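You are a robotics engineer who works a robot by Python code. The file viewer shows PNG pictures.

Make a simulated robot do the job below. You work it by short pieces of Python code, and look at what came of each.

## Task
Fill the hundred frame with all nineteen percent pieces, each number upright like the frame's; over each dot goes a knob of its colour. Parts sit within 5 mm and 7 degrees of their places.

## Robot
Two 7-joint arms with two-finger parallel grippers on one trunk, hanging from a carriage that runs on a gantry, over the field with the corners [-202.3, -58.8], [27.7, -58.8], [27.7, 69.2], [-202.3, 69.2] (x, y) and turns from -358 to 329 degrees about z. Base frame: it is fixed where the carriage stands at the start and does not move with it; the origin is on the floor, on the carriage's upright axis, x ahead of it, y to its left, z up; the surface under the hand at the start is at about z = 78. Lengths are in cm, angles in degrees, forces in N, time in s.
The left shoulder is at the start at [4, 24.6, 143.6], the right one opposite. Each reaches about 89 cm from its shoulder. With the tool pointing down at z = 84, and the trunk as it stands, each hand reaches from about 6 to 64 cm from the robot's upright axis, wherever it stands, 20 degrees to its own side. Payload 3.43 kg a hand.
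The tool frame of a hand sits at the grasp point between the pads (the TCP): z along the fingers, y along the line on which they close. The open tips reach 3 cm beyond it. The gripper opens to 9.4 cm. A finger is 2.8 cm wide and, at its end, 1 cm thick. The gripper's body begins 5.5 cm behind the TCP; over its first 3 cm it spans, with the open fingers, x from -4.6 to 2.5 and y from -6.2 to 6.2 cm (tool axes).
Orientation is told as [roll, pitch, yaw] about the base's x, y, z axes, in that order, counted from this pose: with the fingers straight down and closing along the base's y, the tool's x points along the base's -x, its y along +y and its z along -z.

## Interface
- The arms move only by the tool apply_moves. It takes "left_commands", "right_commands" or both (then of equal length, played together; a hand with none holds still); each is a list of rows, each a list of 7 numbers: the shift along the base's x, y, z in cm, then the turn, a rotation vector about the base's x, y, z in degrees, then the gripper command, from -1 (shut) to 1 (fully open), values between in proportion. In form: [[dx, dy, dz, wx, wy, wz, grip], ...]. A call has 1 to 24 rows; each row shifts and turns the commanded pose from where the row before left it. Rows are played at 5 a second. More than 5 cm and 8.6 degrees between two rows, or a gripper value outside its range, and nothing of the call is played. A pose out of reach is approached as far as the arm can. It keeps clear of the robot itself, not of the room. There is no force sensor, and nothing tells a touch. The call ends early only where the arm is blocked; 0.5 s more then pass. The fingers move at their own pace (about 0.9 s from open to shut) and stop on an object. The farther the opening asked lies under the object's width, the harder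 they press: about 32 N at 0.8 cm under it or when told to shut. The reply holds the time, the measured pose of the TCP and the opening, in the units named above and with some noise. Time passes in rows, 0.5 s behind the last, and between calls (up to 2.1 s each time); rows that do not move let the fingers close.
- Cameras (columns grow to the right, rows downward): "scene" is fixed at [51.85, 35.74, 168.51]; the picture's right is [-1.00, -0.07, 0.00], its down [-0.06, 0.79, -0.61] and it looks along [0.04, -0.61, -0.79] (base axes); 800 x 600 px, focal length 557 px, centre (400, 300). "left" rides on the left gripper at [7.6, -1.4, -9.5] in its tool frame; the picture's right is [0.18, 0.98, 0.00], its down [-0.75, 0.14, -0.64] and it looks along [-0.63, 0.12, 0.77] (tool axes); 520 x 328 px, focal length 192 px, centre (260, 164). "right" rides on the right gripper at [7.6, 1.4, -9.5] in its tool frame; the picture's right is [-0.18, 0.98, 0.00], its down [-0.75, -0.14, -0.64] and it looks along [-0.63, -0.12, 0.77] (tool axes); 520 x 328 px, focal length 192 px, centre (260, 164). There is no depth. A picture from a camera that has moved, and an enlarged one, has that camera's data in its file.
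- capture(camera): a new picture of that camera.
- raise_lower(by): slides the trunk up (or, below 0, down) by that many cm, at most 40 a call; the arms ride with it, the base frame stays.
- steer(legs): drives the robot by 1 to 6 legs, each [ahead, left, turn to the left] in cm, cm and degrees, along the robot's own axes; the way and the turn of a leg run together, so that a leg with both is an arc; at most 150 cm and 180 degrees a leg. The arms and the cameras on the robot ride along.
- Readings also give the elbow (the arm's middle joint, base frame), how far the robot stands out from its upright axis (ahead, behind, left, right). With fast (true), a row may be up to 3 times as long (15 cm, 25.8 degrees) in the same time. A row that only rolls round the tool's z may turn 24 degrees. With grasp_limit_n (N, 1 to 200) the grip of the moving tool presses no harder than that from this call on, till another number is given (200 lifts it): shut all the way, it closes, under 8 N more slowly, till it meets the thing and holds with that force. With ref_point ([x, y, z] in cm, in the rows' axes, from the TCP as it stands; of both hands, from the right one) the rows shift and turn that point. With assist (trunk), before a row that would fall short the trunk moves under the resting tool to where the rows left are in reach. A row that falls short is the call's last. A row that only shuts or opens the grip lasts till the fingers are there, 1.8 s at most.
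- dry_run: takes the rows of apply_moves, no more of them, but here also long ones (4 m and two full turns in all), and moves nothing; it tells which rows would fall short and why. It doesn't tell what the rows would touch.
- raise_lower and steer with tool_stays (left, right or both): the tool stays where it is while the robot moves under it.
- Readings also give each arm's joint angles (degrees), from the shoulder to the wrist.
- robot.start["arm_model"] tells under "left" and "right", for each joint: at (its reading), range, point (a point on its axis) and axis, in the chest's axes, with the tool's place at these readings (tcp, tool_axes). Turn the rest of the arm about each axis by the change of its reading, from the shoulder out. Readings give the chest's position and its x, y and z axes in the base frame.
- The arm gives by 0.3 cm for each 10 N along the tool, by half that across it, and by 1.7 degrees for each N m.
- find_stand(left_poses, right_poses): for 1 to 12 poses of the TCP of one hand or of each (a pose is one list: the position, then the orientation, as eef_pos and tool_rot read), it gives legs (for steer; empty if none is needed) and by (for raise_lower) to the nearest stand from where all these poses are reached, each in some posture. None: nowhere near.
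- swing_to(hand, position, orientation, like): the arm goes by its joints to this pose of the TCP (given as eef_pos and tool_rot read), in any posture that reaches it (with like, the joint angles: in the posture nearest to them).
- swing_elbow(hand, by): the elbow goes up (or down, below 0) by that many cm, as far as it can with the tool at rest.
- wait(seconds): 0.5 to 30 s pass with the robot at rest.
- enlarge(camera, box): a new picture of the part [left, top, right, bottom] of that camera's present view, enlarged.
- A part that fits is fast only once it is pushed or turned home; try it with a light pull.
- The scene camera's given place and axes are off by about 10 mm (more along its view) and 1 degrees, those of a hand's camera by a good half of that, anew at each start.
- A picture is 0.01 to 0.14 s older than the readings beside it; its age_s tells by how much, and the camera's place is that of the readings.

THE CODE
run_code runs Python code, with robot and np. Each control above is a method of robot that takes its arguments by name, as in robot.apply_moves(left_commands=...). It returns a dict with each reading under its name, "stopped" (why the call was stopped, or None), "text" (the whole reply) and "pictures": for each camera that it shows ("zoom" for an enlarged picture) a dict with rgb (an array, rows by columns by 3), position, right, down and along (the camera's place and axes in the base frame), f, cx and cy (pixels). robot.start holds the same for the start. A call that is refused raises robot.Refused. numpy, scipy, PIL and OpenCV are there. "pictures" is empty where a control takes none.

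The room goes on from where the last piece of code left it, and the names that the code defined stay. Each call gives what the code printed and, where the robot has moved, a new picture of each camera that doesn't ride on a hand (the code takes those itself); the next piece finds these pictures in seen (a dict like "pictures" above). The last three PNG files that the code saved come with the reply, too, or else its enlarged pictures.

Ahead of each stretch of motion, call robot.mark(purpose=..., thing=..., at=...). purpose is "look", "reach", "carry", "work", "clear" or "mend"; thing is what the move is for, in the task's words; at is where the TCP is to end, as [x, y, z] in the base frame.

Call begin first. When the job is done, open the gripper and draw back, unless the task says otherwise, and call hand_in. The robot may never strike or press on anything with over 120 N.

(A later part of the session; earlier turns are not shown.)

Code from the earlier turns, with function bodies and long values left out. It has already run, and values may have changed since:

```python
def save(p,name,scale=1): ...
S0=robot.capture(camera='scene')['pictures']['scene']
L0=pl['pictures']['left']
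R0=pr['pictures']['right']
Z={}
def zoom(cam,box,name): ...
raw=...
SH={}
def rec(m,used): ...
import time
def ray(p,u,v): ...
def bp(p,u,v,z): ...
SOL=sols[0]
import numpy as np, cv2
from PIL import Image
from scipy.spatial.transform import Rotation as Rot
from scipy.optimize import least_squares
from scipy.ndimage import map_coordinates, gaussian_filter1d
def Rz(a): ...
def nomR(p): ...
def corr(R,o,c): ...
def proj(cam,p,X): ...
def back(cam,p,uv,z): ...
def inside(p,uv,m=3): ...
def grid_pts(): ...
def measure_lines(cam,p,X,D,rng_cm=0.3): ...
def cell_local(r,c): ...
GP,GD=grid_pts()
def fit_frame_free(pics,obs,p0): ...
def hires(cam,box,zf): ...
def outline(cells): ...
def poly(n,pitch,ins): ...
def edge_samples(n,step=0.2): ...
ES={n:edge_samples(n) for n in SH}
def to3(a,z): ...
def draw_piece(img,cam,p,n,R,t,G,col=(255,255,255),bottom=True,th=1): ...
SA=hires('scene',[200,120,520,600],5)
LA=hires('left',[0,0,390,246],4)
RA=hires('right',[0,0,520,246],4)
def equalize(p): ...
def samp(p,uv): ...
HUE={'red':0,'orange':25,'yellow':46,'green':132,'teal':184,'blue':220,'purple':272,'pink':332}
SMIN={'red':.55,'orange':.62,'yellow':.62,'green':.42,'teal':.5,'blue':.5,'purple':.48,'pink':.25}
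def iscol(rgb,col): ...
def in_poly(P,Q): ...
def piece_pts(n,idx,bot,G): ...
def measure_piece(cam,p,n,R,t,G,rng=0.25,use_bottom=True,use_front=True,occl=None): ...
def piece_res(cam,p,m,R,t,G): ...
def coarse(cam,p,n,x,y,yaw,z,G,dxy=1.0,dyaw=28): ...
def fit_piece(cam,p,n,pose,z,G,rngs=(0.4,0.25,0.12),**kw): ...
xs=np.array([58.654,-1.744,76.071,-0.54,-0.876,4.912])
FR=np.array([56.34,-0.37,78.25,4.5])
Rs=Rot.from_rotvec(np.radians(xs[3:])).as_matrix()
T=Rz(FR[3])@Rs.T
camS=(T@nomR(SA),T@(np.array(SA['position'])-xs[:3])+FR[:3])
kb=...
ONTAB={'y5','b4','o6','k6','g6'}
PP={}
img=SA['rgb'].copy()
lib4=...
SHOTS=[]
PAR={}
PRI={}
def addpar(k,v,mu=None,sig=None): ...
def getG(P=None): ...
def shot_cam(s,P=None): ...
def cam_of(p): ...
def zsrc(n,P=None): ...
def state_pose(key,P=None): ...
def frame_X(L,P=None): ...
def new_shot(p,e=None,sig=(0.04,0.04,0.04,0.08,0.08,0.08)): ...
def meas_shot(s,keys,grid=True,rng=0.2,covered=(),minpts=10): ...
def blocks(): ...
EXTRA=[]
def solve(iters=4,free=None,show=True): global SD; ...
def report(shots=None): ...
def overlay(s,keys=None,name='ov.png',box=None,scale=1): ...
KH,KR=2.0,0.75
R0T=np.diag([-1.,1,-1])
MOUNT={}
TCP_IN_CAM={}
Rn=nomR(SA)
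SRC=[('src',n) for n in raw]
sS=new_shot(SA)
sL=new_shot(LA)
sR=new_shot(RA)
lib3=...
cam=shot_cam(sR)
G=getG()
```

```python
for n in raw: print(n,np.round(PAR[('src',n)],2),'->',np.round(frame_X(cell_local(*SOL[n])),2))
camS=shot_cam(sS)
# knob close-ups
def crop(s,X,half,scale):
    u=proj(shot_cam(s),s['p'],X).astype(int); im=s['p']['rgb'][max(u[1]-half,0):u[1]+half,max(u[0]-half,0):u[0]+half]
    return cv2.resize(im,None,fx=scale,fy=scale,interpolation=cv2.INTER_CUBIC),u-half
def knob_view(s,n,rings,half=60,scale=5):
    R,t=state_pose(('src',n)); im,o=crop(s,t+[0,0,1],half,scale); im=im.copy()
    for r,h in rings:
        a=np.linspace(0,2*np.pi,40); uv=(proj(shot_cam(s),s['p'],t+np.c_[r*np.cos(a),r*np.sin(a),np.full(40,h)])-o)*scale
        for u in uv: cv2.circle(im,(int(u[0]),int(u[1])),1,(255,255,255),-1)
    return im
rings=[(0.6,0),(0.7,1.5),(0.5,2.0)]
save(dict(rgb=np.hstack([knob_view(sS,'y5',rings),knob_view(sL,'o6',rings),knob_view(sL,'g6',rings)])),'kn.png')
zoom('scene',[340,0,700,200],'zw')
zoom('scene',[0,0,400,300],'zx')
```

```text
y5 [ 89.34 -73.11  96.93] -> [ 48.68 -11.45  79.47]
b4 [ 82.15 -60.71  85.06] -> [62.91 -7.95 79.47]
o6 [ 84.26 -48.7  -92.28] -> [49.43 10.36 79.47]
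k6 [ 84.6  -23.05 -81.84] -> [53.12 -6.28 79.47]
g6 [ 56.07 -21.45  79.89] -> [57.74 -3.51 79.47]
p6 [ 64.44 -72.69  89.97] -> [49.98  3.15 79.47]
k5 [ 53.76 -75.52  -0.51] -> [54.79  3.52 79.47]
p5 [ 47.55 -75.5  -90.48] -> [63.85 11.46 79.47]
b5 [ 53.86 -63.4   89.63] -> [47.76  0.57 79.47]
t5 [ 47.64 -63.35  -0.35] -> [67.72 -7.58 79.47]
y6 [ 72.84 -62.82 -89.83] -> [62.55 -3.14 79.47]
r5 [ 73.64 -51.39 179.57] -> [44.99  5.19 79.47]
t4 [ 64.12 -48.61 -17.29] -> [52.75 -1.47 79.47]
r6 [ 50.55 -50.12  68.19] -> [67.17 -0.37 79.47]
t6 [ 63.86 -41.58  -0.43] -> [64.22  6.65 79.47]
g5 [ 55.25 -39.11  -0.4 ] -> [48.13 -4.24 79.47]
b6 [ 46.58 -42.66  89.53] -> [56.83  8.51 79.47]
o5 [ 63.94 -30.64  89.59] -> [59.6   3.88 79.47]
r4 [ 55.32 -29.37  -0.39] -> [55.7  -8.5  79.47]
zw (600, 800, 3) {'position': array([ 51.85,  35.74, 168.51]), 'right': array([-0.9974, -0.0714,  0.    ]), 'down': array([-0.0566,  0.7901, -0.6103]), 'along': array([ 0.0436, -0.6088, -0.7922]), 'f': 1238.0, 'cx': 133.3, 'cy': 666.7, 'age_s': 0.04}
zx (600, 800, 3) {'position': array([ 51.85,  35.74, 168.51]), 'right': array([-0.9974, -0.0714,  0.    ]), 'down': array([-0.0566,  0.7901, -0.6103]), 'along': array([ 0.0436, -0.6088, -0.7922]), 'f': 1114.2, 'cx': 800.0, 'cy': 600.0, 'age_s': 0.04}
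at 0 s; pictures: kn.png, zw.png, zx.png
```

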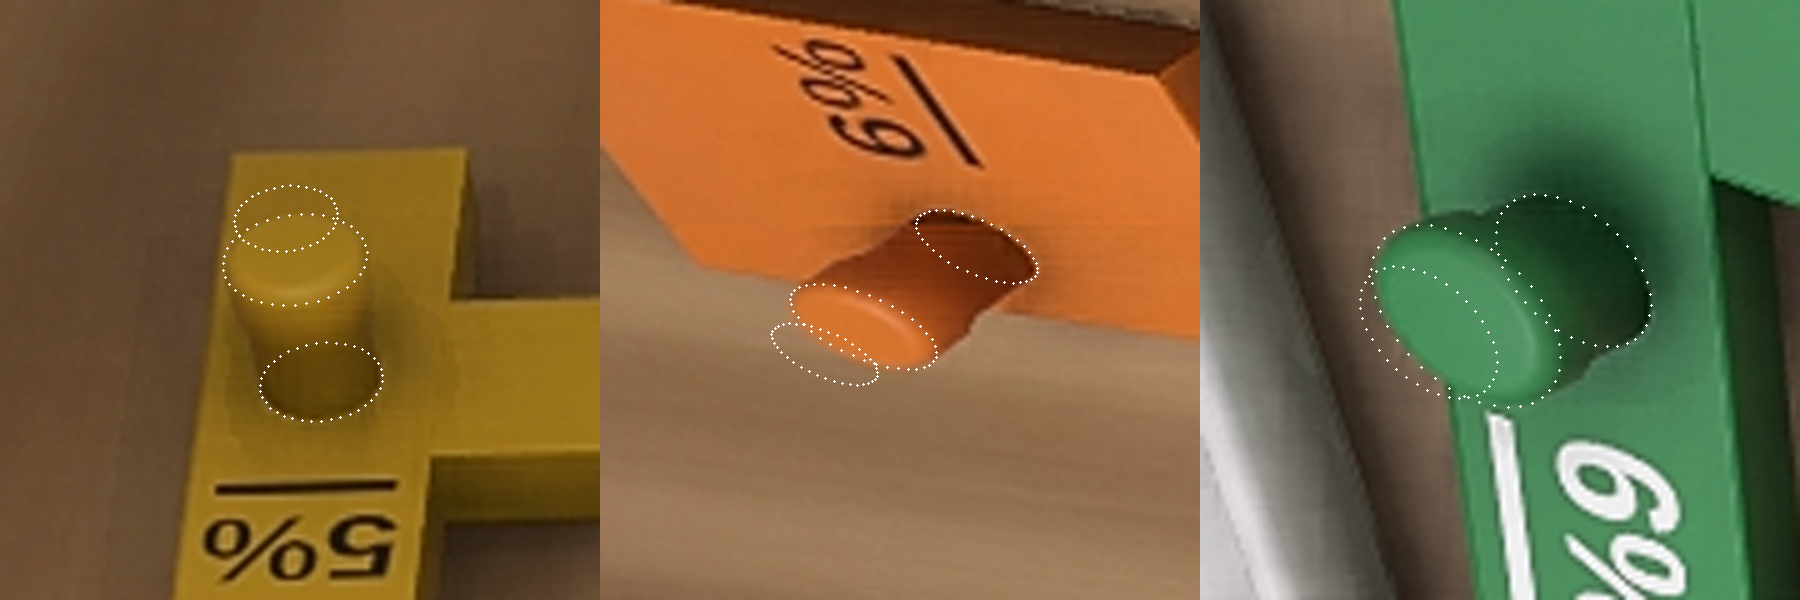

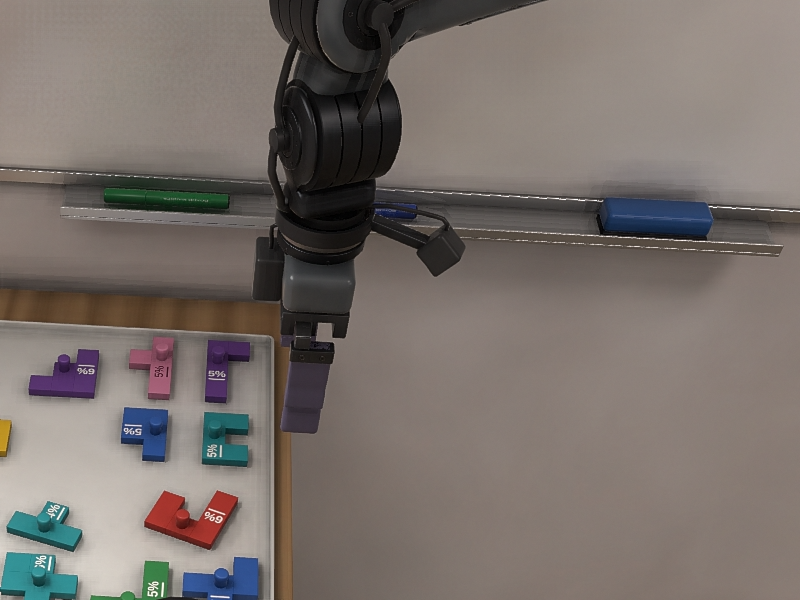

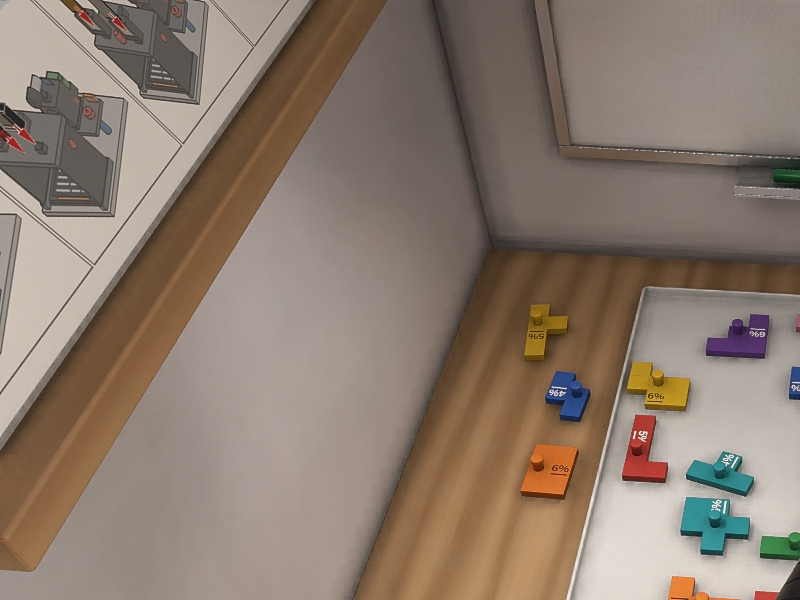

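```python
KH,KR=1.6,0.7
def tri(obs):
    A=np.zeros((3,3)); b=np.zeros(3); rays=[]
    for cam,p,uv in obs:
        R,o=cam; d=R@np.array([(uv[0]-p['cx'])/p['f'],(uv[1]-p['cy'])/p['f'],1]); d/=np.linalg.norm(d)
        M=np.eye(3)-np.outer(d,d); A+=M; b+=M@o; rays.append((M,o))
    X=np.linalg.solve(A,b); return np.round(X,2),[round(float(np.linalg.norm(M@(X-o))),2) for M,o in rays]
camS=shot_cam(sS); camR=shot_cam(sR); camL=shot_cam(sL)
print('table corners',back(camS,Z['zx'],[(492,249),(355,598)],78.07),back(camS,Z['zw'],[(276,305)],78.07), back(camS,S0,[(80,547),(474,579)],78.07))
print('marker near end',tri([(camS,Z['zw'],(229,201)),(camR,RA,(25/0.7,497/0.7))]),'far end',tri([(camS,Z['zw'],(104,194)),(camR,RA,(218/0.7,628/0.7))]))
# rim corners
for nm,s_,l_ in [('outer far-left top',(213*2,1045*2),(1165,627)),('inner far-left top',(237*2,1020*2),(1149,608)),('inner near-left top',(637*2,1016*2),(1280,66))]:
    X,e=tri([(camS,SA,s_),(camL,LA,l_)]); print(nm,X,e,np.round((X-PAR['FR'][:3])@Rz(PAR['FR'][3]),2))
a,_=crop(sS,frame_X([5,5,0]),100,3); b,_=crop(sS,frame_X([-5,5,0]),100,3); c,_=crop(sS,frame_X([5,-5,0]),100,3)
def dr(s,im,o,sc):
    im=im.copy()
    for h,e in ((0,0),):
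        P=frame_X(np.array([[5,5,0],[5,-5,0],[-5,-5,0],[-5,5,0]],float))
        uv=(proj(shot_cam(s),s['p'],P)-o)*sc
        cv2.polylines(im,[np.round((uv-.5)*16).astype(np.int32)],True,(0,0,255),1,cv2.LINE_AA,4)
    return im
save(dict(rgb=np.hstack([dr(sS,*crop(sS,frame_X(q),100,3),3) for q in ([5,5,0],[-5,5,0],[5,-5,0])])),'rim.png')
save(dict(rgb=np.hstack([dr(sL,*crop(sL,frame_X(q),60,5),5) for q in ([5,5,0],[-5,5,0],[-3,-5,0])])),'rim2.png')
```

```text
table corners [[ 98.8751551  -88.68306566  78.07      ]
 [ 99.45065333 -30.13760102  78.07      ]] [[ 40.77285417 -88.00335857  78.07      ]] [[99.93930825 17.31633241 78.07      ]
 [40.14128513 17.88468434 78.07      ]]
marker near end (array([ 47.45, -85.26,  93.09]), [0.0, 0.0]) far end (array([ 61.01, -85.76,  92.68]), [0.16, 0.16])
outer far-left top [68.71 14.52 80.33] [0.01, 0.01] [13.51 13.53  0.86]
inner far-left top [67.43 13.12 80.61] [0.06, 0.06] [12.13 12.23  1.14]
inner near-left top [43.21 11.24 80.54] [0.04, 0.04] [-12.16  12.19   1.07]
at 0 s; pictures: rim.png, rim2.png
```

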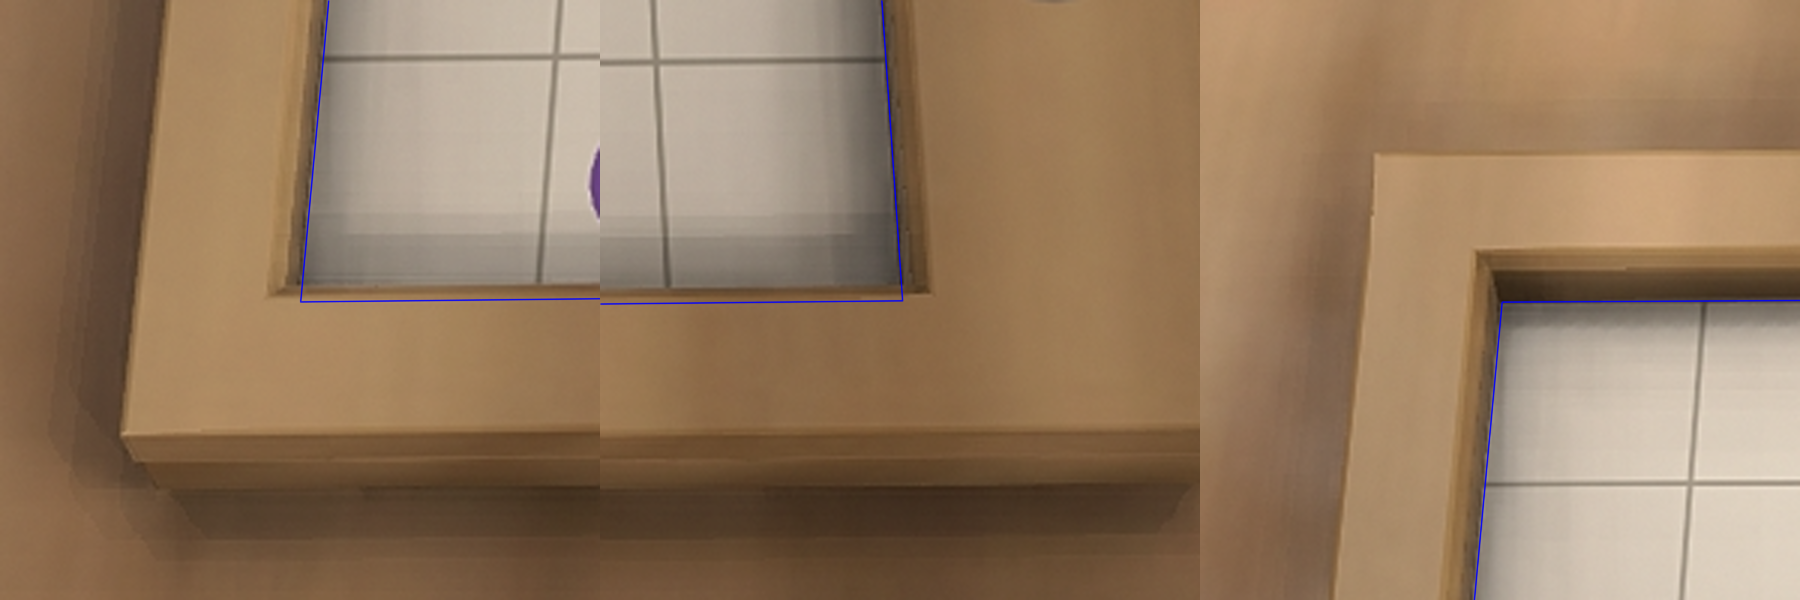

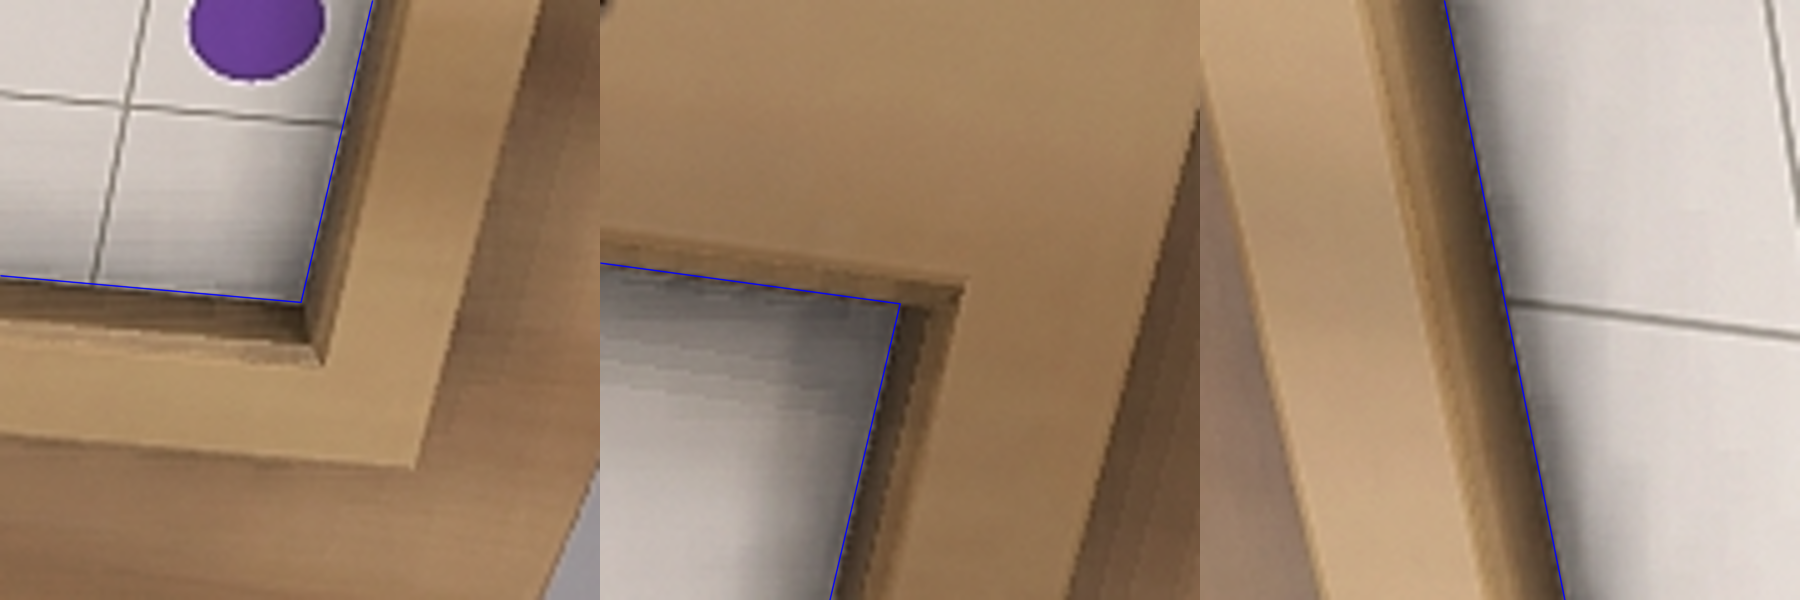

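```python
libk=r'''
AM=robot.start['arm_model']
def fk(h,q):
    m=AM[h]; R=np.eye(3); t=np.zeros(3); pts=[];axs=[]
    for i in range(7):
        a=np.array(m['axis'][i]); a=a/np.linalg.norm(a); p=np.array(m['point'][i])
        pts.append(R@p+t); axs.append(R@a)
        th=np.radians(q[i]-m['at'][i]); K=np.array([[0,-a[2],a[1]],[a[2],0,-a[0]],[-a[1],a[0],0]])
        Q=np.eye(3)+np.sin(th)*K+(1-np.cos(th))*K@K
        t=R@(p-Q@p)+t; R=R@Q
    return R@np.array(m['tcp'])+t,R@np.array(m['tool_axes']).T,np.array(pts),np.array(axs)
def toolR(yaw): return Rz(yaw)@R0T
def ik(h,pos,Rt,q0,margin=3,iters=60,posonly_axis=False):
    lo,hi=np.array(AM[h]['range']).T; lo=lo+margin; hi=hi-margin; q=np.clip(np.array(q0,float),lo,hi)
    for it in range(iters):
        p,R,P,A=fk(h,q)
        e=np.r_[pos-p,20*Rot.from_matrix(Rt@R.T).as_rotvec()]
        if np.linalg.norm(e)<0.02: break
        J=np.r_[np.cross(A,p-P).T,20*A.T]; act=np.ones(7,bool)
        for k in range(3):
            Ja=J*act; dq=np.degrees(Ja.T@np.linalg.solve(Ja@Ja.T+2*np.eye(6),e))
            bad=((q>=hi-1e-6)&(dq>0))|((q<=lo+1e-6)&(dq<0))
            if not bad.any(): break
            act&=~bad
        q=np.clip(q+dq*min(1,15/np.abs(dq).max()),lo,hi)
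    return q,np.linalg.norm(e),P
'''
exec(libk)
for h in ('left','right'):
    p,R,P,A=fk(h,AM[h]['at']); print(h,np.linalg.norm(np.diff(P,axis=0),axis=1))
    print(np.round(fk(h,np.zeros(7))[2],1),np.round(fk(h,np.zeros(7))[0],1),np.round(fk(h,np.zeros(7))[3],2))
zoom('right',[0,120,130,240],'zled')
zoom('scene',[350,70,483,170],'zled2')
```

```text
left [ 7.3        10.16490531 23.91855765 28.47281686  7.81284199  5.5       ]
[[  4.   17.3   0. ]
 [  4.   24.6   0. ]
 [  4.   24.6 -10.2]
 [  7.1  24.6 -33.9]
 [  4.   24.6 -62.2]
 [  4.   24.6 -70. ]
 [  4.   24.6 -75.5]] [  4.   24.6 -89. ] [[ 0. -1.  0.]
 [ 1.  0. -0.]
 [ 0.  0.  1.]
 [-0. -1.  0.]
 [ 1. -0. -0.]
 [-0. -1.  0.]
 [ 0. -0.  1.]]
right [ 7.3        10.15876469 23.92118099 28.47926439  7.81412823  5.5       ]
[[  4.  -17.3   0. ]
 [  4.  -24.6   0. ]
 [  4.  -24.6 -10.2]
 [  7.1 -24.6 -33.9]
 [  4.  -24.6 -62.2]
 [  4.  -24.6 -70. ]
 [  4.  -24.6 -75.5]] [  4.  -24.6 -89. ] [[ 0. -1.  0.]
 [-1.  0.  0.]
 [-0. -0. -1.]
 [ 0. -1.  0.]
 [-1. -0.  0.]
 [ 0. -1.  0.]
 [ 0. -0. -1.]]
zled (328, 520, 3) {'position': array([ 34.34, -43.14, 114.77]), 'right': array([ 1.849e-01,  9.828e-01, -9.000e-04]), 'down': array([ 0.7536, -0.1412,  0.6419]), 'along': array([ 0.6308, -0.1194, -0.7668]), 'f': 524.5, 'cx': 710.7, 'cy': 120.3, 'age_s': 0.023}
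zled2 (600, 800, 3) {'position': array([ 51.85,  35.74, 168.51]), 'right': array([-0.9974, -0.0714,  0.    ]), 'down': array([-0.0566,  0.7901, -0.6103]), 'along': array([ 0.0436, -0.6088, -0.7922]), 'f': 3342.7, 'cx': 301.0, 'cy': 1380.0, 'age_s': 0.04}
at 0 s; pictures: zled.png, zled2.png
```

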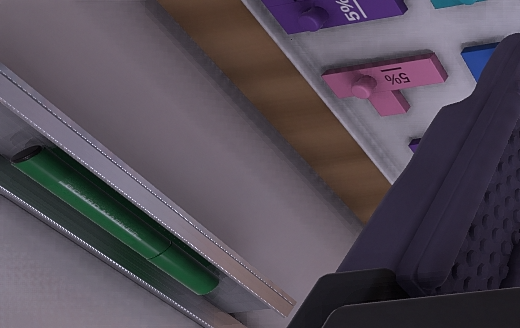

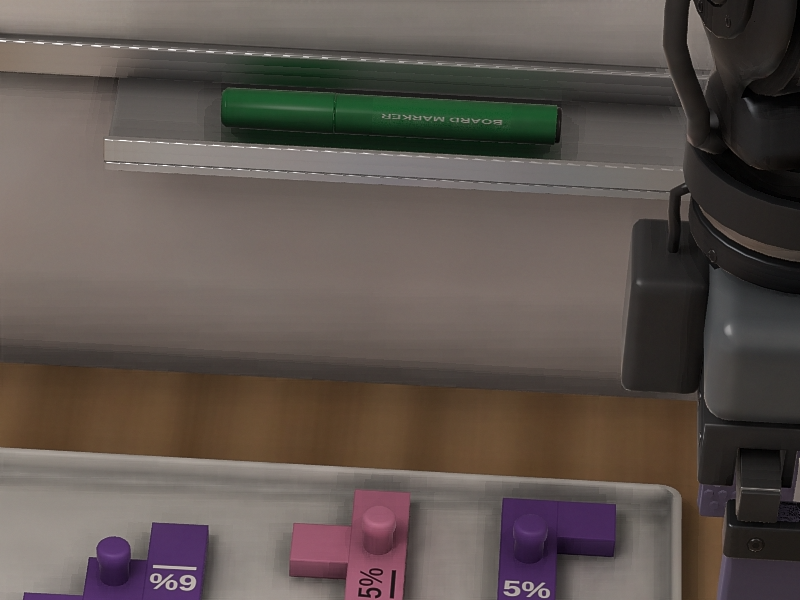

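```python
print('ledge top corner',tri([(camS,Z['zled2'],(104,139)),(camR,Z['zled'],(285,316))]),'bottom',tri([(camS,Z['zled2'],(105,169)),(camR,Z['zled'],(295,303))]))
print(back(camS,Z['zled2'],[(104,139),(680,165)],93.0))
# reach map for right hand, tool down, in chest coordinates
def family(h,pos,n=24):
    """tool-down solutions over the elbow family: list of (q,P)"""
    out=[]; rng=np.random.default_rng(0)
    lo,hi=np.array(AM[h]['range']).T
    for k in range(n):
        q0=lo+(hi-lo)*rng.random(7); q0[3]=70; q0[0]=rng.uniform(-10,100); q0[1]=rng.uniform(-20,90); q0[6]=0
        q=q0.copy()
        for it in range(50):
            p,R,P,A=fk(h,q); e=np.r_[pos-p,20*np.cross(R[:,2],[0,0,-1.])[:2]]
            if np.linalg.norm(e)<0.05 and R[2,2]<0: break
            J=np.r_[np.cross(A,p-P).T,20*A.T[:2]]; act=np.r_[np.ones(6),0]
            for kk in range(3):
                Ja=J*act; dq=np.degrees(Ja.T@np.linalg.solve(Ja@Ja.T+2*np.eye(5),e))
                bad=((q>=hi-4-1e-6)&(dq>0))|((q<=lo+4+1e-6)&(dq<0))
                if not bad.any(): break
                act[bad]=0
            q=np.clip(q+dq*min(1,20/(np.abs(dq).max()+1e-9)),lo+4,hi-4)
        else: continue
        yaw=np.degrees(np.arctan2(-R[1,0],-R[0,0])); out.append((q,P,yaw))
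    return out
t=time.time()
for dz in (-60,-50,-42):
    print('dz',dz)
    for x in range(70,9,-10):
        print('%3d '%x+' '.join('%2d'%len(family('right',np.array([x,y,dz]),6)) for y in range(30,-81,-10)))
print('    '+' '.join('%2d'%(y/10) for y in range(30,-81,-10)),time.time()-t)
```

```text
ledge top corner (array([ 65.45, -83.01,  92.79]), [0.01, 0.01]) bottom (array([ 65.42, -82.81,  91.66]), [0.05, 0.05])
[[ 65.41239115 -82.70443694  93.        ]
 [ 42.66206572 -82.87046338  93.        ]]
dz -60
 70  0  0  0  0  0  0  0  0  0  0  0  0
 60  0  0  0  0  0  1  2  0  0  0  0  0
 50  0  0  0  4  3  3  4  4  5  0  0  0
 40  0  0  3  3  3  3  4  4  4  4  0  0
 30  0  0  4  3  3  3  3  4  4  4  5  0
 20  0  4  4  4  4  3  3  4  4  4  5  0
 10  0  4  4  4  4  4  3  3  5  4  5  6
dz -50
 70  0  0  0  0  0  0  0  0  0  0  0  0
 60  0  0  0  1  4  4  4  5  2  0  0  0
 50  0  0  3  3  3  3  3  4  4  6  0  0
 40  0  0  4  3  3  3  4  4  4  5  6  0
 30  0  2  4  3  3  3  3  4  4  5  5  4
 20  0  2  3  3  3  3  3  4  4  5  5  5
 10  0  3  3  3  3  4  3  6  6  6  5  5
dz -42
 70  0  0  0  0  0  2  2  0  0  0  0  0
 60  0  0  0  3  4  4  4  4  6  2  0  0
 50  0  0  2  3  3  4  4  4  4  5  2  0
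 40  0  0  4  4  2  2  2  3  4  5  5  2
 30  0  2  3  2  2  3  4  2  2  5  5  5
 20  0  2  2  2  3  0  0  4  3  3  5  5
 10  0  2  0  3  0  0  0  0  6  4  5  5
     3  2  1  0 -1 -2 -3 -4 -5 -6 -7 -8 34.43423295021057
at 0 s; pictures: none, as the robot has not moved
```

```python
def Rv(ax,th):
    ax=np.array(ax,float); K=np.array([[0,-ax[2],ax[1]],[ax[2],0,-ax[0]],[-ax[1],ax[0],0]]); th=np.radians(th)
    return np.eye(3)+np.sin(th)[:,None,None]*K+(1-np.cos(th))[:,None,None]*(K@K)
rng_=np.random.default_rng(1); acc=[]
for rep in range(12):
    N=500000
    q1=rng_.uniform(-66,130,N); q2=rng_.uniform(-23,100,N); q3=rng_.uniform(-120,120,N); q4=rng_.uniform(10,144,N)
    R3=Rv([0,-1,0],q1)@Rv([-1,0,0],q2)@Rv([0,0,-1],q3); R4=R3@Rv([0,-1,0],q4)
    el=np.array([4,-24.6,0])+R3@np.array([3.1,0,-33.9]); w5=el+R4@np.array([-3.1,0,-28.3])
    d=-R4[:,2,:]   # down in forearm frame ; d = Rx(-q5) Ry(-q6) (0,0,-1)
    q6=np.degrees(np.arcsin(np.clip(d[:,0],-1,1))); q5=np.degrees(np.arctan2(-d[:,1],-d[:,2]))
    fl=np.abs(q5)>90; q5=np.where(fl,q5-180*np.sign(q5),q5); q6=np.where(fl,180*np.sign(q6)-q6,q6)
    R5=R4@Rv([-1,0,0],q5); tcp=w5+R5@np.array([0,0,-7.8])+np.array([0,0,-19.])
    mg=np.min([q1+66,q2+23,144-q4,(q4-12),84-np.abs(q5),115-np.abs(q6),147-np.abs(q3)],0)
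    ok=(mg>0)&(tcp[:,2]<-36)&(tcp[:,2]>-66)
    acc.append(np.c_[tcp,mg,q1,q2,q3,q4,q5,q6,el][ok])
ACC=np.concatenate(acc); print(len(ACC)); a=ACC[0]; print(a[:3],fk('right',np.r_[a[4:10],0])[:2])
MM=np.full((60,70,11),-10.)
ix=np.clip(((ACC[:,0]+50)/2.5).astype(int),0,59); iy=np.clip(((ACC[:,1]+110)/2.5).astype(int),0,69); iz=((ACC[:,2]+66)/3).astype(int)
np.maximum.at(MM,(ix,iy,iz),ACC[:,3])
def margin(X,st):
    q=(np.atleast_2d(X)-[st[0],st[1],st[3]])@Rz(st[2])
    return map_coordinates(MM,[(q[:,0]+50)/2.5-.5,(q[:,1]+110)/2.5-.5,(q[:,2]+66)/3-.5],order=1,cval=-10)
names=list(raw)
XS=np.array([[*PAR[('src',n)][:2],zsrc(n)+3.3] for n in names]); XT=np.array([frame_X(cell_local(*SOL[n]))+[0,0,4.2] for n in names])
res=[]
for x in (17,20,23,26):
  for y in range(-36,1,2):
    for hd in range(-10,41,5):
      for z in (143,139,135,131):
        st=(x,y,hd,z); m=np.minimum(np.minimum(margin(XS,st),margin(XT,st)),np.minimum(margin(XS+[0,0,5],st),margin(XT+[0,0,5],st))); res.append((st,m))
for k in (0,1,2):
    res.sort(key=lambda r:-np.sort(r[1])[k])
    for st,m in res[:4]: print(k,st,[(names[i],round(m[i])) for i in np.argsort(m)[:6]])
```

```text
1581309
[ 60.91122336 -32.0523531  -40.97551077] (array([ 60.93604929, -32.08821494, -40.97015475]), array([[-9.93652508e-01, -1.12493934e-01,  1.30613051e-05],
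       [-1.12494194e-01,  9.93652703e-01, -3.36967156e-05],
       [-8.97771079e-06, -3.48321389e-05, -1.00000032e+00]]))
0 (26, -22, 40, 143) [('o6', 15), ('p5', 17), ('r5', 18), ('b6', 20), ('y5', 22), ('b5', 23)]
0 (26, -18, 40, 139) [('b6', 14), ('g5', 16), ('r4', 17), ('o6', 19), ('r5', 20), ('r6', 20)]
0 (26, -20, 40, 143) [('y5', 13), ('o6', 17), ('r5', 19), ('b6', 20), ('p5', 21), ('g5', 23)]
0 (26, -18, 35, 139) [('b6', 13), ('o6', 15), ('g5', 17), ('r5', 18), ('r4', 19), ('r6', 19)]
1 (17, -14, 40, 143) [('y5', -10), ('b6', 26), ('b4', 26), ('r5', 26), ('b5', 27), ('g5', 27)]
1 (17, -16, 40, 143) [('y5', -10), ('b6', 25), ('r5', 26), ('o6', 26), ('p5', 26), ('g5', 27)]
1 (20, -12, 40, 143) [('y5', -10), ('r5', 25), ('b5', 26), ('b6', 26), ('o6', 26), ('p6', 27)]
1 (20, -10, 40, 143) [('y5', -10), ('r5', 25), ('b5', 26), ('o6', 27), ('p6', 27), ('t4', 27)]
2 (17, -14, 40, 143) [('y5', -10), ('b6', 26), ('b4', 26), ('r5', 26), ('b5', 27), ('g5', 27)]
2 (17, -12, 40, 143) [('y5', -10), ('b4', 21), ('r5', 26), ('b5', 27), ('o6', 27), ('b6', 27)]
2 (20, -10, 40, 143) [('y5', -10), ('r5', 25), ('b5', 26), ('o6', 27), ('p6', 27), ('t4', 27)]
2 (17, -10, 40, 143) [('y5', -10), ('b4', 11), ('r5', 26), ('b5', 27), ('o6', 27), ('p6', 27)]
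at 0 s; pictures: none, as the robot has not moved
```

```python
def tool_pose(s,P=None):
    """true tool pose of a hand shot"""
    P=P or PAR; h=s['p']['cam']; e=P[s['e']]
    return Rot.from_rotvec(np.radians(e[3:])).as_matrix()@s['R']@MOUNT[h][0].T, s['o']+s['R']@TCP_IN_CAM[h]+e[:3]
def finger_lines(op):
    L=[]
    for sg in (1,-1):
        y=sg*op/2
        L+= [[(1.4,y,3),(-1.4,y,3)],[(1.4,y,3),(1.4,y,-3)],[(-1.4,y,3),(-1.4,y,-3)],[(1.4,y,3),(1.4,y+sg,3)],[(1.4,y+sg,3),(-1.4,y+sg,3)],[(-1.4,y,3),(-1.4,y+sg,3)]]
    return np.array(L,float)
def draw_f(p,cam,Rt,tt,op,bright=2.0):
    im=np.clip(p['rgb']*bright,0,255).astype(np.uint8)
    for l in finger_lines(op):
        uv=proj(cam,p,l@Rt.T+tt); cv2.polylines(im,[np.round((uv-.5)*16).astype(np.int32)],False,(0,255,0),1,cv2.LINE_AA,4)
    return im
Rt,tt=tool_pose(sR); print(tt,robot.start['right_eef_pos'])
im=draw_f(RA,camR,Rt,tt,9.39); save(dict(rgb=im[380:900,560:1660]),'f1.png',1.4)
z=robot.enlarge(camera='scene',box=[415,120,548,220])['pictures']['zoom']
a=draw_f(z,camS,Rt,tt,9.39,1.6)
z2=robot.enlarge(camera='scene',box=[345,385,478,485])['pictures']['zoom']
Rl,tl=tool_pose(sL); b=draw_f(z2,camS,Rl,tl,9.39,1.3)
save(dict(rgb=np.hstack([a[:,200:600],b[:,200:600]])),'f2.png',1.6)
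```

```text
[ 41.92349103 -44.54429212 105.25537929] [42.07, -44.55, 105.25]
at 0 s; pictures: f1.png, f2.png
```

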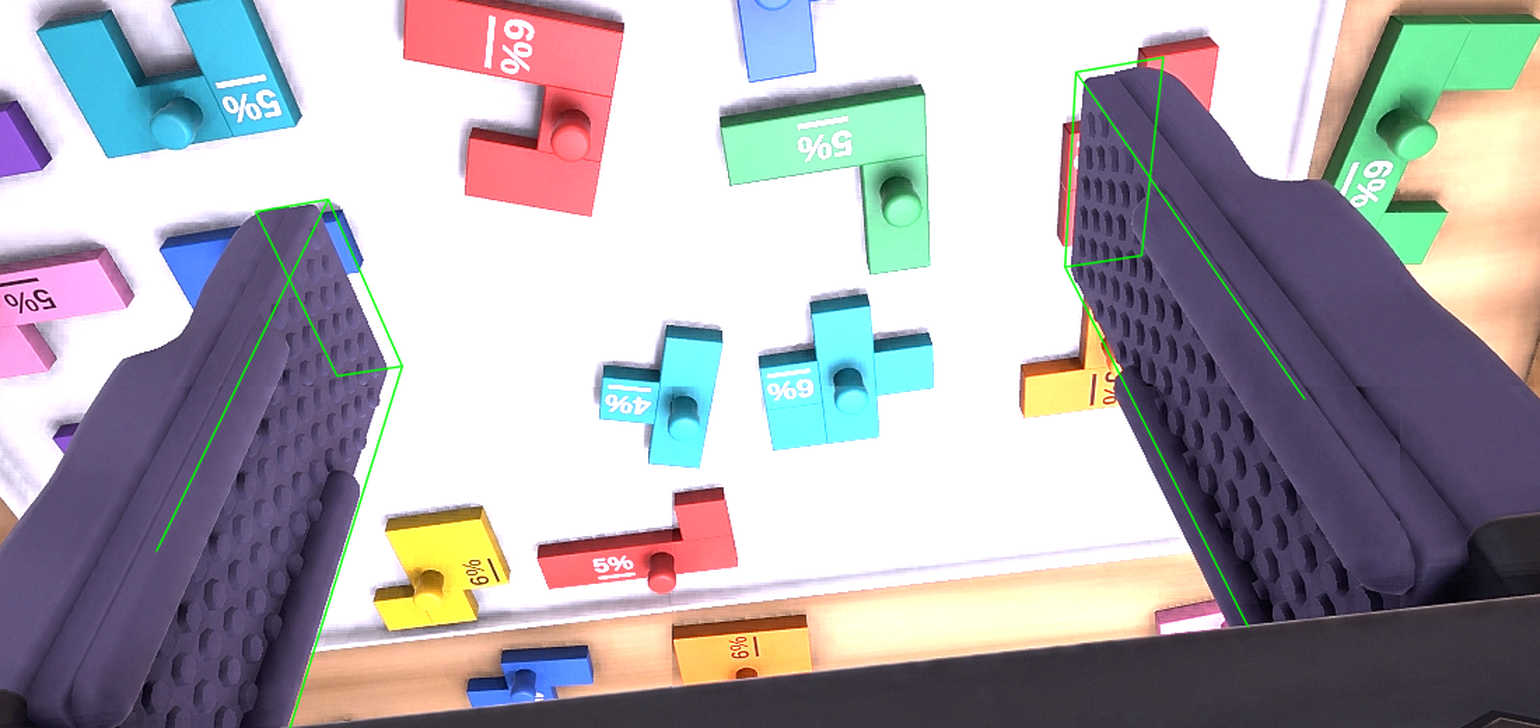

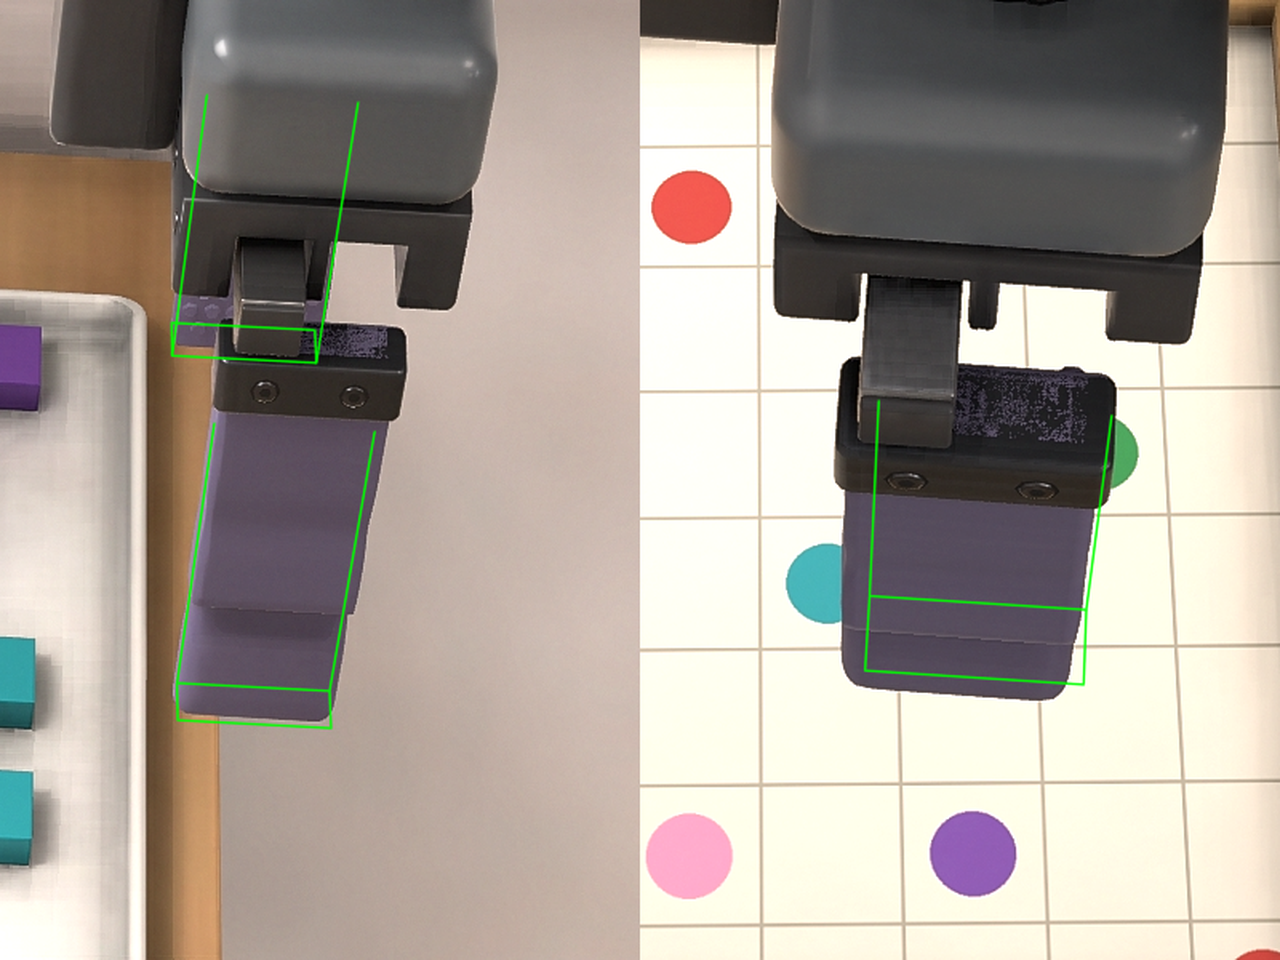

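```python
CELL={}
for n,(r,c) in SOL.items():
    for a,b in SH[n]: CELL[(r+a,c+b)]=n
DIRS=[(-1,0),(1,0),(0,-1),(0,1)]  # +x,-x,+y,-y in frame axes
idx={n:i for i,n in enumerate(names)}
NB={n:[set() for _ in DIRS] for n in names}
for (r,c),n in CELL.items():
    for k,(a,b) in enumerate(DIRS):
        o=CELL.get((r+a,c+b),'rim')
        if o!=n: NB[n][k].add(o)
S_=np.arange(1<<19)
cost=np.zeros((19,1<<19),np.float32)
for n in names:
    v=[]
    for k in range(4):
        m=sum(1<<idx[o] for o in NB[n][k] if o!='rim')
        v.append(np.where(S_&m,1.0,0.75 if 'rim' in NB[n][k] else 0))
    ext=np.array(SH[n]); ly=np.abs(ext[:,1]).max()+.5; lx=np.abs(ext[:,0]).max()+.5
    tx=v[0]*v[1]; ty=v[2]*v[3]
    cost[idx[n]]=tx*(1+0.15*ly)+ty*(1+0.15*lx)+0.3*tx*ty
pc=np.array([bin(i).count('1') for i in range(1<<19)])
best=np.full(1<<19,1e9); best[0]=0; arg=np.zeros(1<<19,int)
for k in range(19):
    Sk=S_[pc==k]
    for n in names:
        i=idx[n]; s=Sk[(Sk>>i)&1==0]; cen=np.mean(np.array(SH[n]),0)+SOL[n]
        attach=sum(1<<idx[o] for o in set().union(*NB[n]) if o!='rim')
        c=best[s]+cost[i,s]-0.002*k*(cen[0]+0.6*cen[1])+np.where((s&attach)==0,0.3 if k else 0,0); t_=s|(1<<i); u=c<best[t_]; best[t_[u]]=c[u]; arg[t_[u]]=i
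s=(1<<19)-1; order=[]
while s: i=arg[s]; s^=1<<i; order.append((names[i],round(float(cost[i,s]),2)))
order=order[::-1]; print(order,sum(c for n,c in order))
def ocost(o):
    s=0; L=[]
    for n in o: L.append((n,round(float(cost[idx[n],s]),2))); s|=1<<idx[n]
    return L,sum(c for n,c in L)
print(ocost('t6 p5 r6 t5 y6 b4 b6 o5 g6 k5 r4 t4 k6 o6 p6 y5 b5 g5 r5'.split()))
r=robot.dry_run(left_commands=[[-28.4,26.2,-13,0,0,0,1]],right_commands=[[-26,5,-10,0,0,0,0]]); print(r['text'])
```

```text
[('p5', 0.0), ('b6', 0.0), ('t6', 1.23), ('k5', 0.0), ('o5', 1.23), ('r6', 0.92), ('o6', 0.0), ('p6', 0.0), ('r5', 1.03), ('b5', 0.92), ('t4', 0.0), ('g5', 1.03), ('k6', 0.0), ('r4', 0.92), ('b4', 0.0), ('t5', 2.37), ('y6', 1.23), ('g6', 2.9), ('y5', 2.48)] 16.26
([('t6', 0.0), ('p5', 2.12), ('r6', 0.0), ('t5', 0.92), ('y6', 1.23), ('b4', 1.23), ('b6', 1.38), ('o5', 2.75), ('g6', 1.23), ('k5', 1.23), ('r4', 0.92), ('t4', 0.0), ('k6', 2.9), ('o6', 0.0), ('p6', 1.23), ('y5', 2.12), ('b5', 2.37), ('g5', 2.48), ('r5', 2.48)], 26.59)
left hand would fall short: row 1 (row 1: the arm would meet the robot's body; short by 4.4 cm and 0.0 degrees; another posture of the arm reaches the last pose; with assist the robot looks for a place from which the rows are in reach)
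at 0 s; pictures: scene
```

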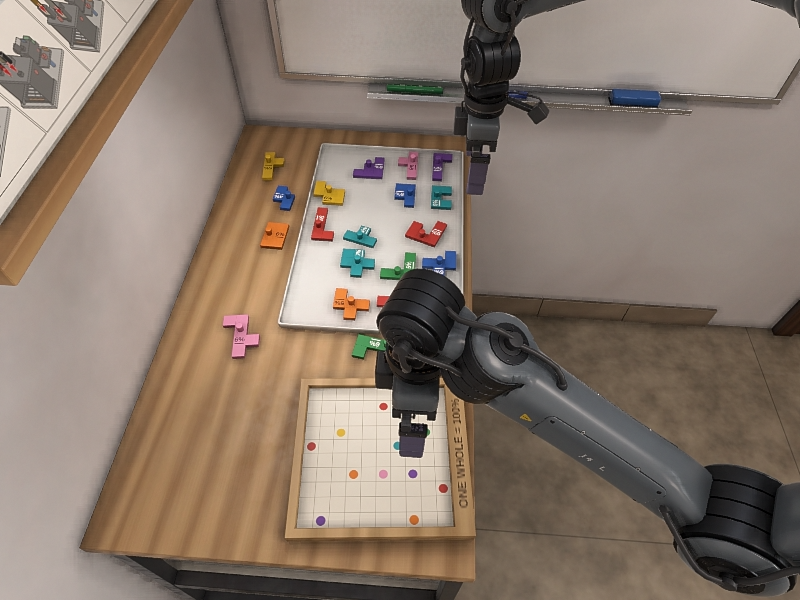

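```python
for tgt in ([26,36,98,0],[28,34,100,0],[26,36,98,30],[24,40,100,20]):
    d=np.array(tgt[:3])-[50.46,3.82,105.83]
    print(tgt,robot.dry_run(left_commands=[[*d,0,0,tgt[3],1]])['text'])
for tgt in ([50,-58,93,-30],[50,-58,93,0],[48,-60,94,-30]):
    d=np.array(tgt[:3])-[42,-44.55,105.25]
    print(tgt,robot.dry_run(right_commands=[[*d,0,0,tgt[3],0]])['text'])
r=robot.find_stand(right_poses=[[89.3,-73.1,82.3,0,0,60],[47.5,-75.5,82.8,0,0,-40],[63.85,11.46,83.7,0,0,55],[49.4,10.4,83.7,0,0,60],[45,5.2,83.7,0,0,60],[46.6,-42.7,82.8,0,0,90],[84.6,-23,82.3,0,0,0],[67.7,-7.6,83.7,0,0,30]])
print(r['text'])
```

```text
[26, 36, 98, 0] left hand would fall short: row 1 (row 1: the arm would meet the robot's body; short by 35.4 cm and 0.0 degrees; another posture of the arm reaches the last pose; with assist the robot looks for a place from which the rows are in reach)
[28, 34, 100, 0] left hand would fall short: row 1 (row 1: the arm would meet the robot's body; short by 34.5 cm and 0.0 degrees; another posture of the arm reaches the last pose; with assist the robot looks for a place from which the rows are in reach)
[26, 36, 98, 30] left hand would fall short: row 1 (row 1: the arm would meet the robot's body; short by 13.8 cm and 10.0 degrees; another posture of the arm reaches the last pose; with assist the robot looks for a place from which the rows are in reach)
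[24, 40, 100, 20] left hand would fall short: row 1 (row 1: joint 6 at its end (1 is at the shoulder); short by 38.2 cm and 17.0 degrees; another posture of the arm reaches the last pose; with assist the robot looks for a place from which the rows are in reach)
[50, -58, 93, -30] every row is in reach
[50, -58, 93, 0] every row is in reach
[48, -60, 94, -30] every row is in reach
legs: [[27.74, -45.0, 0.0], [0.0, 0.0, 90.0]]
by: -10.0
at 0 s; pictures: scene
```

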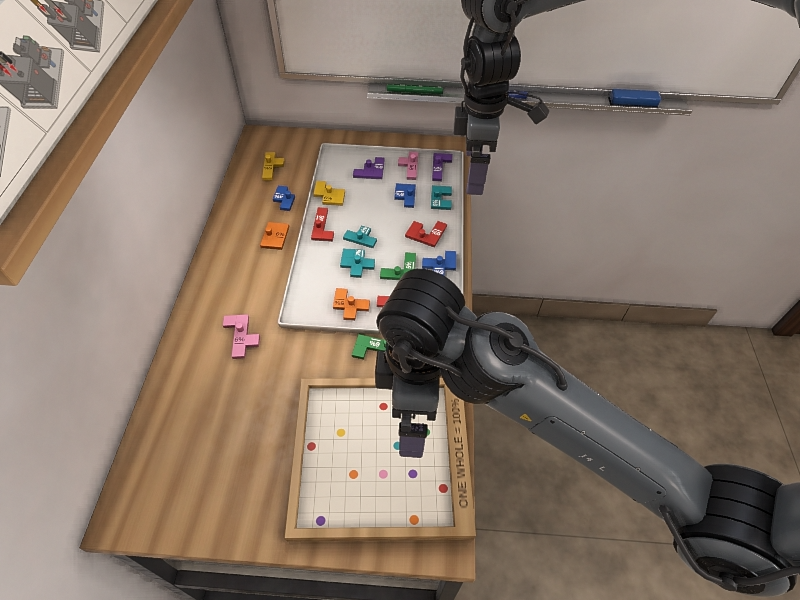

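```python
def drows(p0,W,g=1):
    rows=[];p=np.array(p0,float)
    for w in W:
        w=np.array(w,float); d=w-p; rows.append([d[0],d[1],d[2],0,0,d[3],g]); p=w
    return rows
for W in ([[44,16,96,10],[26,36,92,30]],[[44,16,96,0],[26,36,92,0]],[[40,20,97,15],[22,36,90,30]],[[26,36,90,30]]):
    print(W,robot.dry_run(left_commands=drows([50.46,3.82,105.83,0],W))['text'])
def to_stand(w,st):
    q=(np.array([w[0]-st[0],w[1]-st[1],w[2]-st[3]]))@Rz(st[2]); return [q[0],q[1],q[2]+143.5,w[3]-st[2]]
keyp=dict(y5=[89.3,-73.1,82.3,60],p5=[47.5,-75.5,82.8,-40],Tp5=[63.85,11.46,83.7,55],To6=[49.4,10.4,83.7,60],Tr5=[45,5.2,83.7,60],b6=[46.6,-42.7,82.8,90],k6=[84.6,-23,82.3,0],Tt5=[67.7,-7.6,83.7,30])
for st in [(26,-22,40,143.5),(26,-24,50,141),(24,-26,60,141),(17,-14,40,143.5)]:
    o=[]
    for k,w in keyp.items():
        q=to_stand(w,st); r=robot.find_stand(right_poses=[[*q[:3],0,0,q[3]]]); o.append((k,r.get('legs'),r.get('by')))
    print(st,o)
```

```text
[[44, 16, 96, 10], [26, 36, 92, 30]] every row is in reach
[[44, 16, 96, 0], [26, 36, 92, 0]] every row is in reach
[[40, 20, 97, 15], [22, 36, 90, 30]] left hand would fall short: row 2 (row 2: the arm would meet the robot's body; short by 2.1 cm and 1.0 degrees; another posture of the arm reaches the last pose; with assist the robot looks for a place from which the rows are in reach)
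[[26, 36, 90, 30]] every row is in reach
(26, -22, 40, 143.5) [('y5', [[0.0, -7.5, 0.0]], -20.0), ('p5', [], 0.0), ('Tp5', [[0.0, 0.0, 15.0]], -10.0), ('To6', [[7.5, 7.5, 0.0]], 0.0), ('Tr5', [[0.0, 7.5, 0.0]], 0.0), ('b6', [], 0.0), ('k6', [], -10.0), ('Tt5', [], 0.0)]
(26, -24, 50, 141) [('y5', [[0.0, -7.5, 0.0]], -10.0), ('p5', [], 0.0), ('Tp5', [], -20.0), ('To6', [[7.5, 0.0, 0.0]], 0.0), ('Tr5', [], 0.0), ('b6', [], 0.0), ('k6', [], 0.0), ('Tt5', [], 0.0)]
(24, -26, 60, 141) [('y5', [[0.0, -7.5, 0.0]], -20.0), ('p5', [], 0.0), ('Tp5', [], -10.0), ('To6', [], -10.0), ('Tr5', [], 0.0), ('b6', [], 0.0), ('k6', [], 0.0), ('Tt5', [], 0.0)]
(17, -14, 40, 143.5) [('y5', [[0.0, -45.0, 0.0]], 0.0), ('p5', [], -10.0), ('Tp5', [], -20.0), ('To6', [], -10.0), ('Tr5', [], 0.0), ('b6', [], 0.0), ('k6', [], -20.0), ('Tt5', [], 0.0)]
at 0 s; pictures: scene
```

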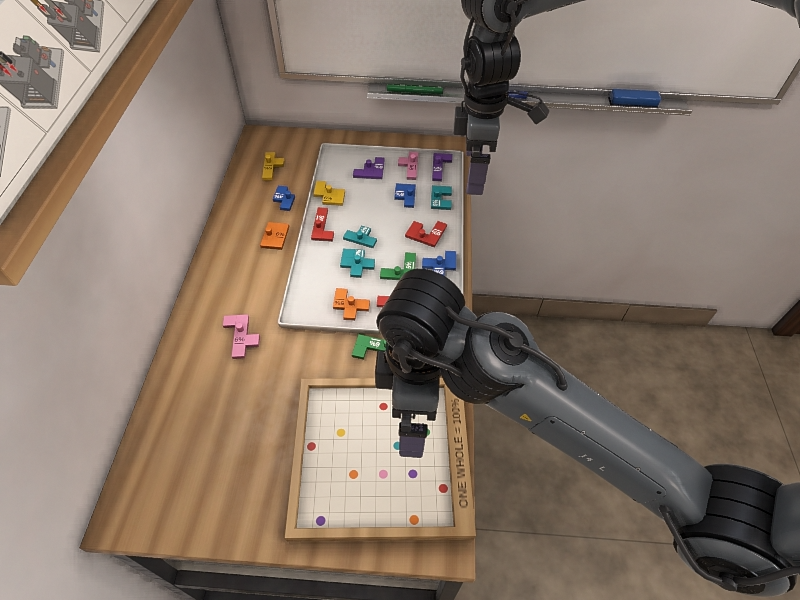

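```python
ORDER=[n for n,c in order]
def wrap(a): return (a+180)%360-180
ROT={n:wrap(PAR['FR'][3]-PAR[('src',n)][2]) for n in names}; ROT['r5']+=360
def emu(n,py,st):
    s=PAR[('src',n)]; T=frame_X(cell_local(*SOL[n])); zs=zsrc(n)+3.25
    W=[[s[0],s[1],zs+6,py],[s[0],s[1],zs,py],[s[0],s[1],88,py],[T[0],T[1],88,py+ROT[n]],[T[0],T[1],83.5,py+ROT[n]]]
    W=[[55,-35,92,st[2]]]+W
    return robot.dry_run(right_commands=drows([42,-44.55,105.25,0],[to_stand(w,st) for w in W],0))['text']
PY={n:(55-ROT[n]/2) for n in names}; PY['p5']=-30; PY['k5']=0; PY['t5']=30
import re
t=time.time()
for st in [(20,-12,35,138),(20,-14,45,138),(17,-10,25,136)]:
    print(st)
    for n in ORDER:
        tx=emu(n,PY[n],st)
        if 'every row' not in tx: print('  ',n,round(PY[n]),tx[28:190])
print(time.time()-t)
```

```text
(20, -12, 35, 138)
   p5 -30  row 5, 6 (row 5: the arm would meet the other arm; short by 1.1 cm and 1.0 degrees; the last pose is in reach with the trunk moved by -15.0 cm; with assist the r
   k5 0  row 5, 6 (row 5: joint 5, 7 at its end (1 is at the shoulder); short by 21.1 cm and 1.0 degrees; another posture of the arm reaches the last pose; with assist th
   o6 7  row 5, 6 (row 5: the arm would meet the other arm; short by 3.8 cm and 5.0 degrees; another posture of the arm reaches the last pose; with assist the robot looks
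   p6 98  row 5, 6 (row 5: joint 5, 7 at its end (1 is at the shoulder); short by 9.6 cm and 11.0 degrees; another posture of the arm reaches the last pose; with assist th
   b5 98  row 5, 6 (row 5: joint 5, 7 at its end (1 is at the shoulder); short by 11.0 cm and 15.0 degrees; another posture of the arm reaches the last pose; with assist t
   y5 101  row 2, 3, 4, 5 (row 2: the arm is stretched; short by 4.0 cm and 5.0 degrees; another posture of the arm reaches the last pose; with assist the robot looks for a
(20, -14, 45, 138)
   b6 98  row 5 (row 5: joint 5, 7 at its end (1 is at the shoulder); short by 5.9 cm and 10.0 degrees; another posture of the arm reaches the last pose; with assist the r
   k5 0  row 5, 6 (row 5: joint 5, 7 at its end (1 is at the shoulder); short by 21.8 cm and 1.0 degrees; another posture of the arm reaches the last pose; with assist th
   o5 98  row 5 (row 5: joint 5, 7 at its end (1 is at the shoulder); short by 0.7 cm and 2.0 degrees; another posture of the arm reaches the last pose; with assist the ro
   p6 98  row 5, 6 (row 5: joint 5, 7 at its end (1 is at the shoulder); short by 12.1 cm and 14.0 degrees; another posture of the arm reaches the last pose; with assist t
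   b5 98  row 5, 6 (row 5: joint 5, 7 at its end (1 is at the shoulder); short by 12.4 cm and 16.0 degrees; another posture of the arm reaches the last pose; with assist t
   y5 101  row 2, 3, 4, 5 (row 2: the arm is stretched; short by 2.7 cm and 3.0 degrees; another posture of the arm reaches the last pose; with assist the robot looks for a
(17, -10, 25, 136)
   p5 -30  row 5, 6 (row 5: the arm would meet the other arm; short by 7.5 cm and 8.0 degrees; the last pose is in reach with the trunk moved by -45.0 cm; with assist the r
   b6 98  row 5, 6 (row 5: the arm would meet the other arm; short by 4.2 cm and 7.0 degrees; the last pose is in reach with the trunk moved by 15.0 cm; with assist the ro
   t6 53  row 5, 6 (row 5: the arm would meet the other arm; short by 2.0 cm and 0.0 degrees; the last pose is in reach with the trunk moved by -15.0 cm; with assist the r
   k5 0  row 5 (row 5: joint 5, 7 at its end (1 is at the shoulder); short by 18.3 cm and 1.0 degrees; another posture of the arm reaches the last pose; with assist the r
   o6 7  row 5, 6 (row 5: the arm would meet the other arm; short by 7.6 cm and 11.0 degrees; another posture of the arm reaches the last pose; with assist the robot look
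   p6 98  row 5 (row 5: joint 5, 7 at its end (1 is at the shoulder); short by 5.7 cm and 6.0 degrees; another posture of the arm reaches the last pose; with assist the ro
   r5 -37  row 5, 6 (row 5: the arm would meet the other arm; short by 1.8 cm and 5.0 degrees; another posture of the arm reaches the last pose; with assist the robot looks
   b5 98  row 5 (row 5: joint 5, 7 at its end (1 is at the shoulder); short by 7.5 cm and 10.0 degrees; another posture of the arm reaches the last pose; with assist the r
   y5 101  row 2, 3, 4, 5 (row 2: joint 3 at its end (1 is at the shoulder); short by 8.2 cm and 12.0 degrees; another posture of the arm reaches the last pose; with assist
17.982826471328735
at 0 s; pictures: scene
```

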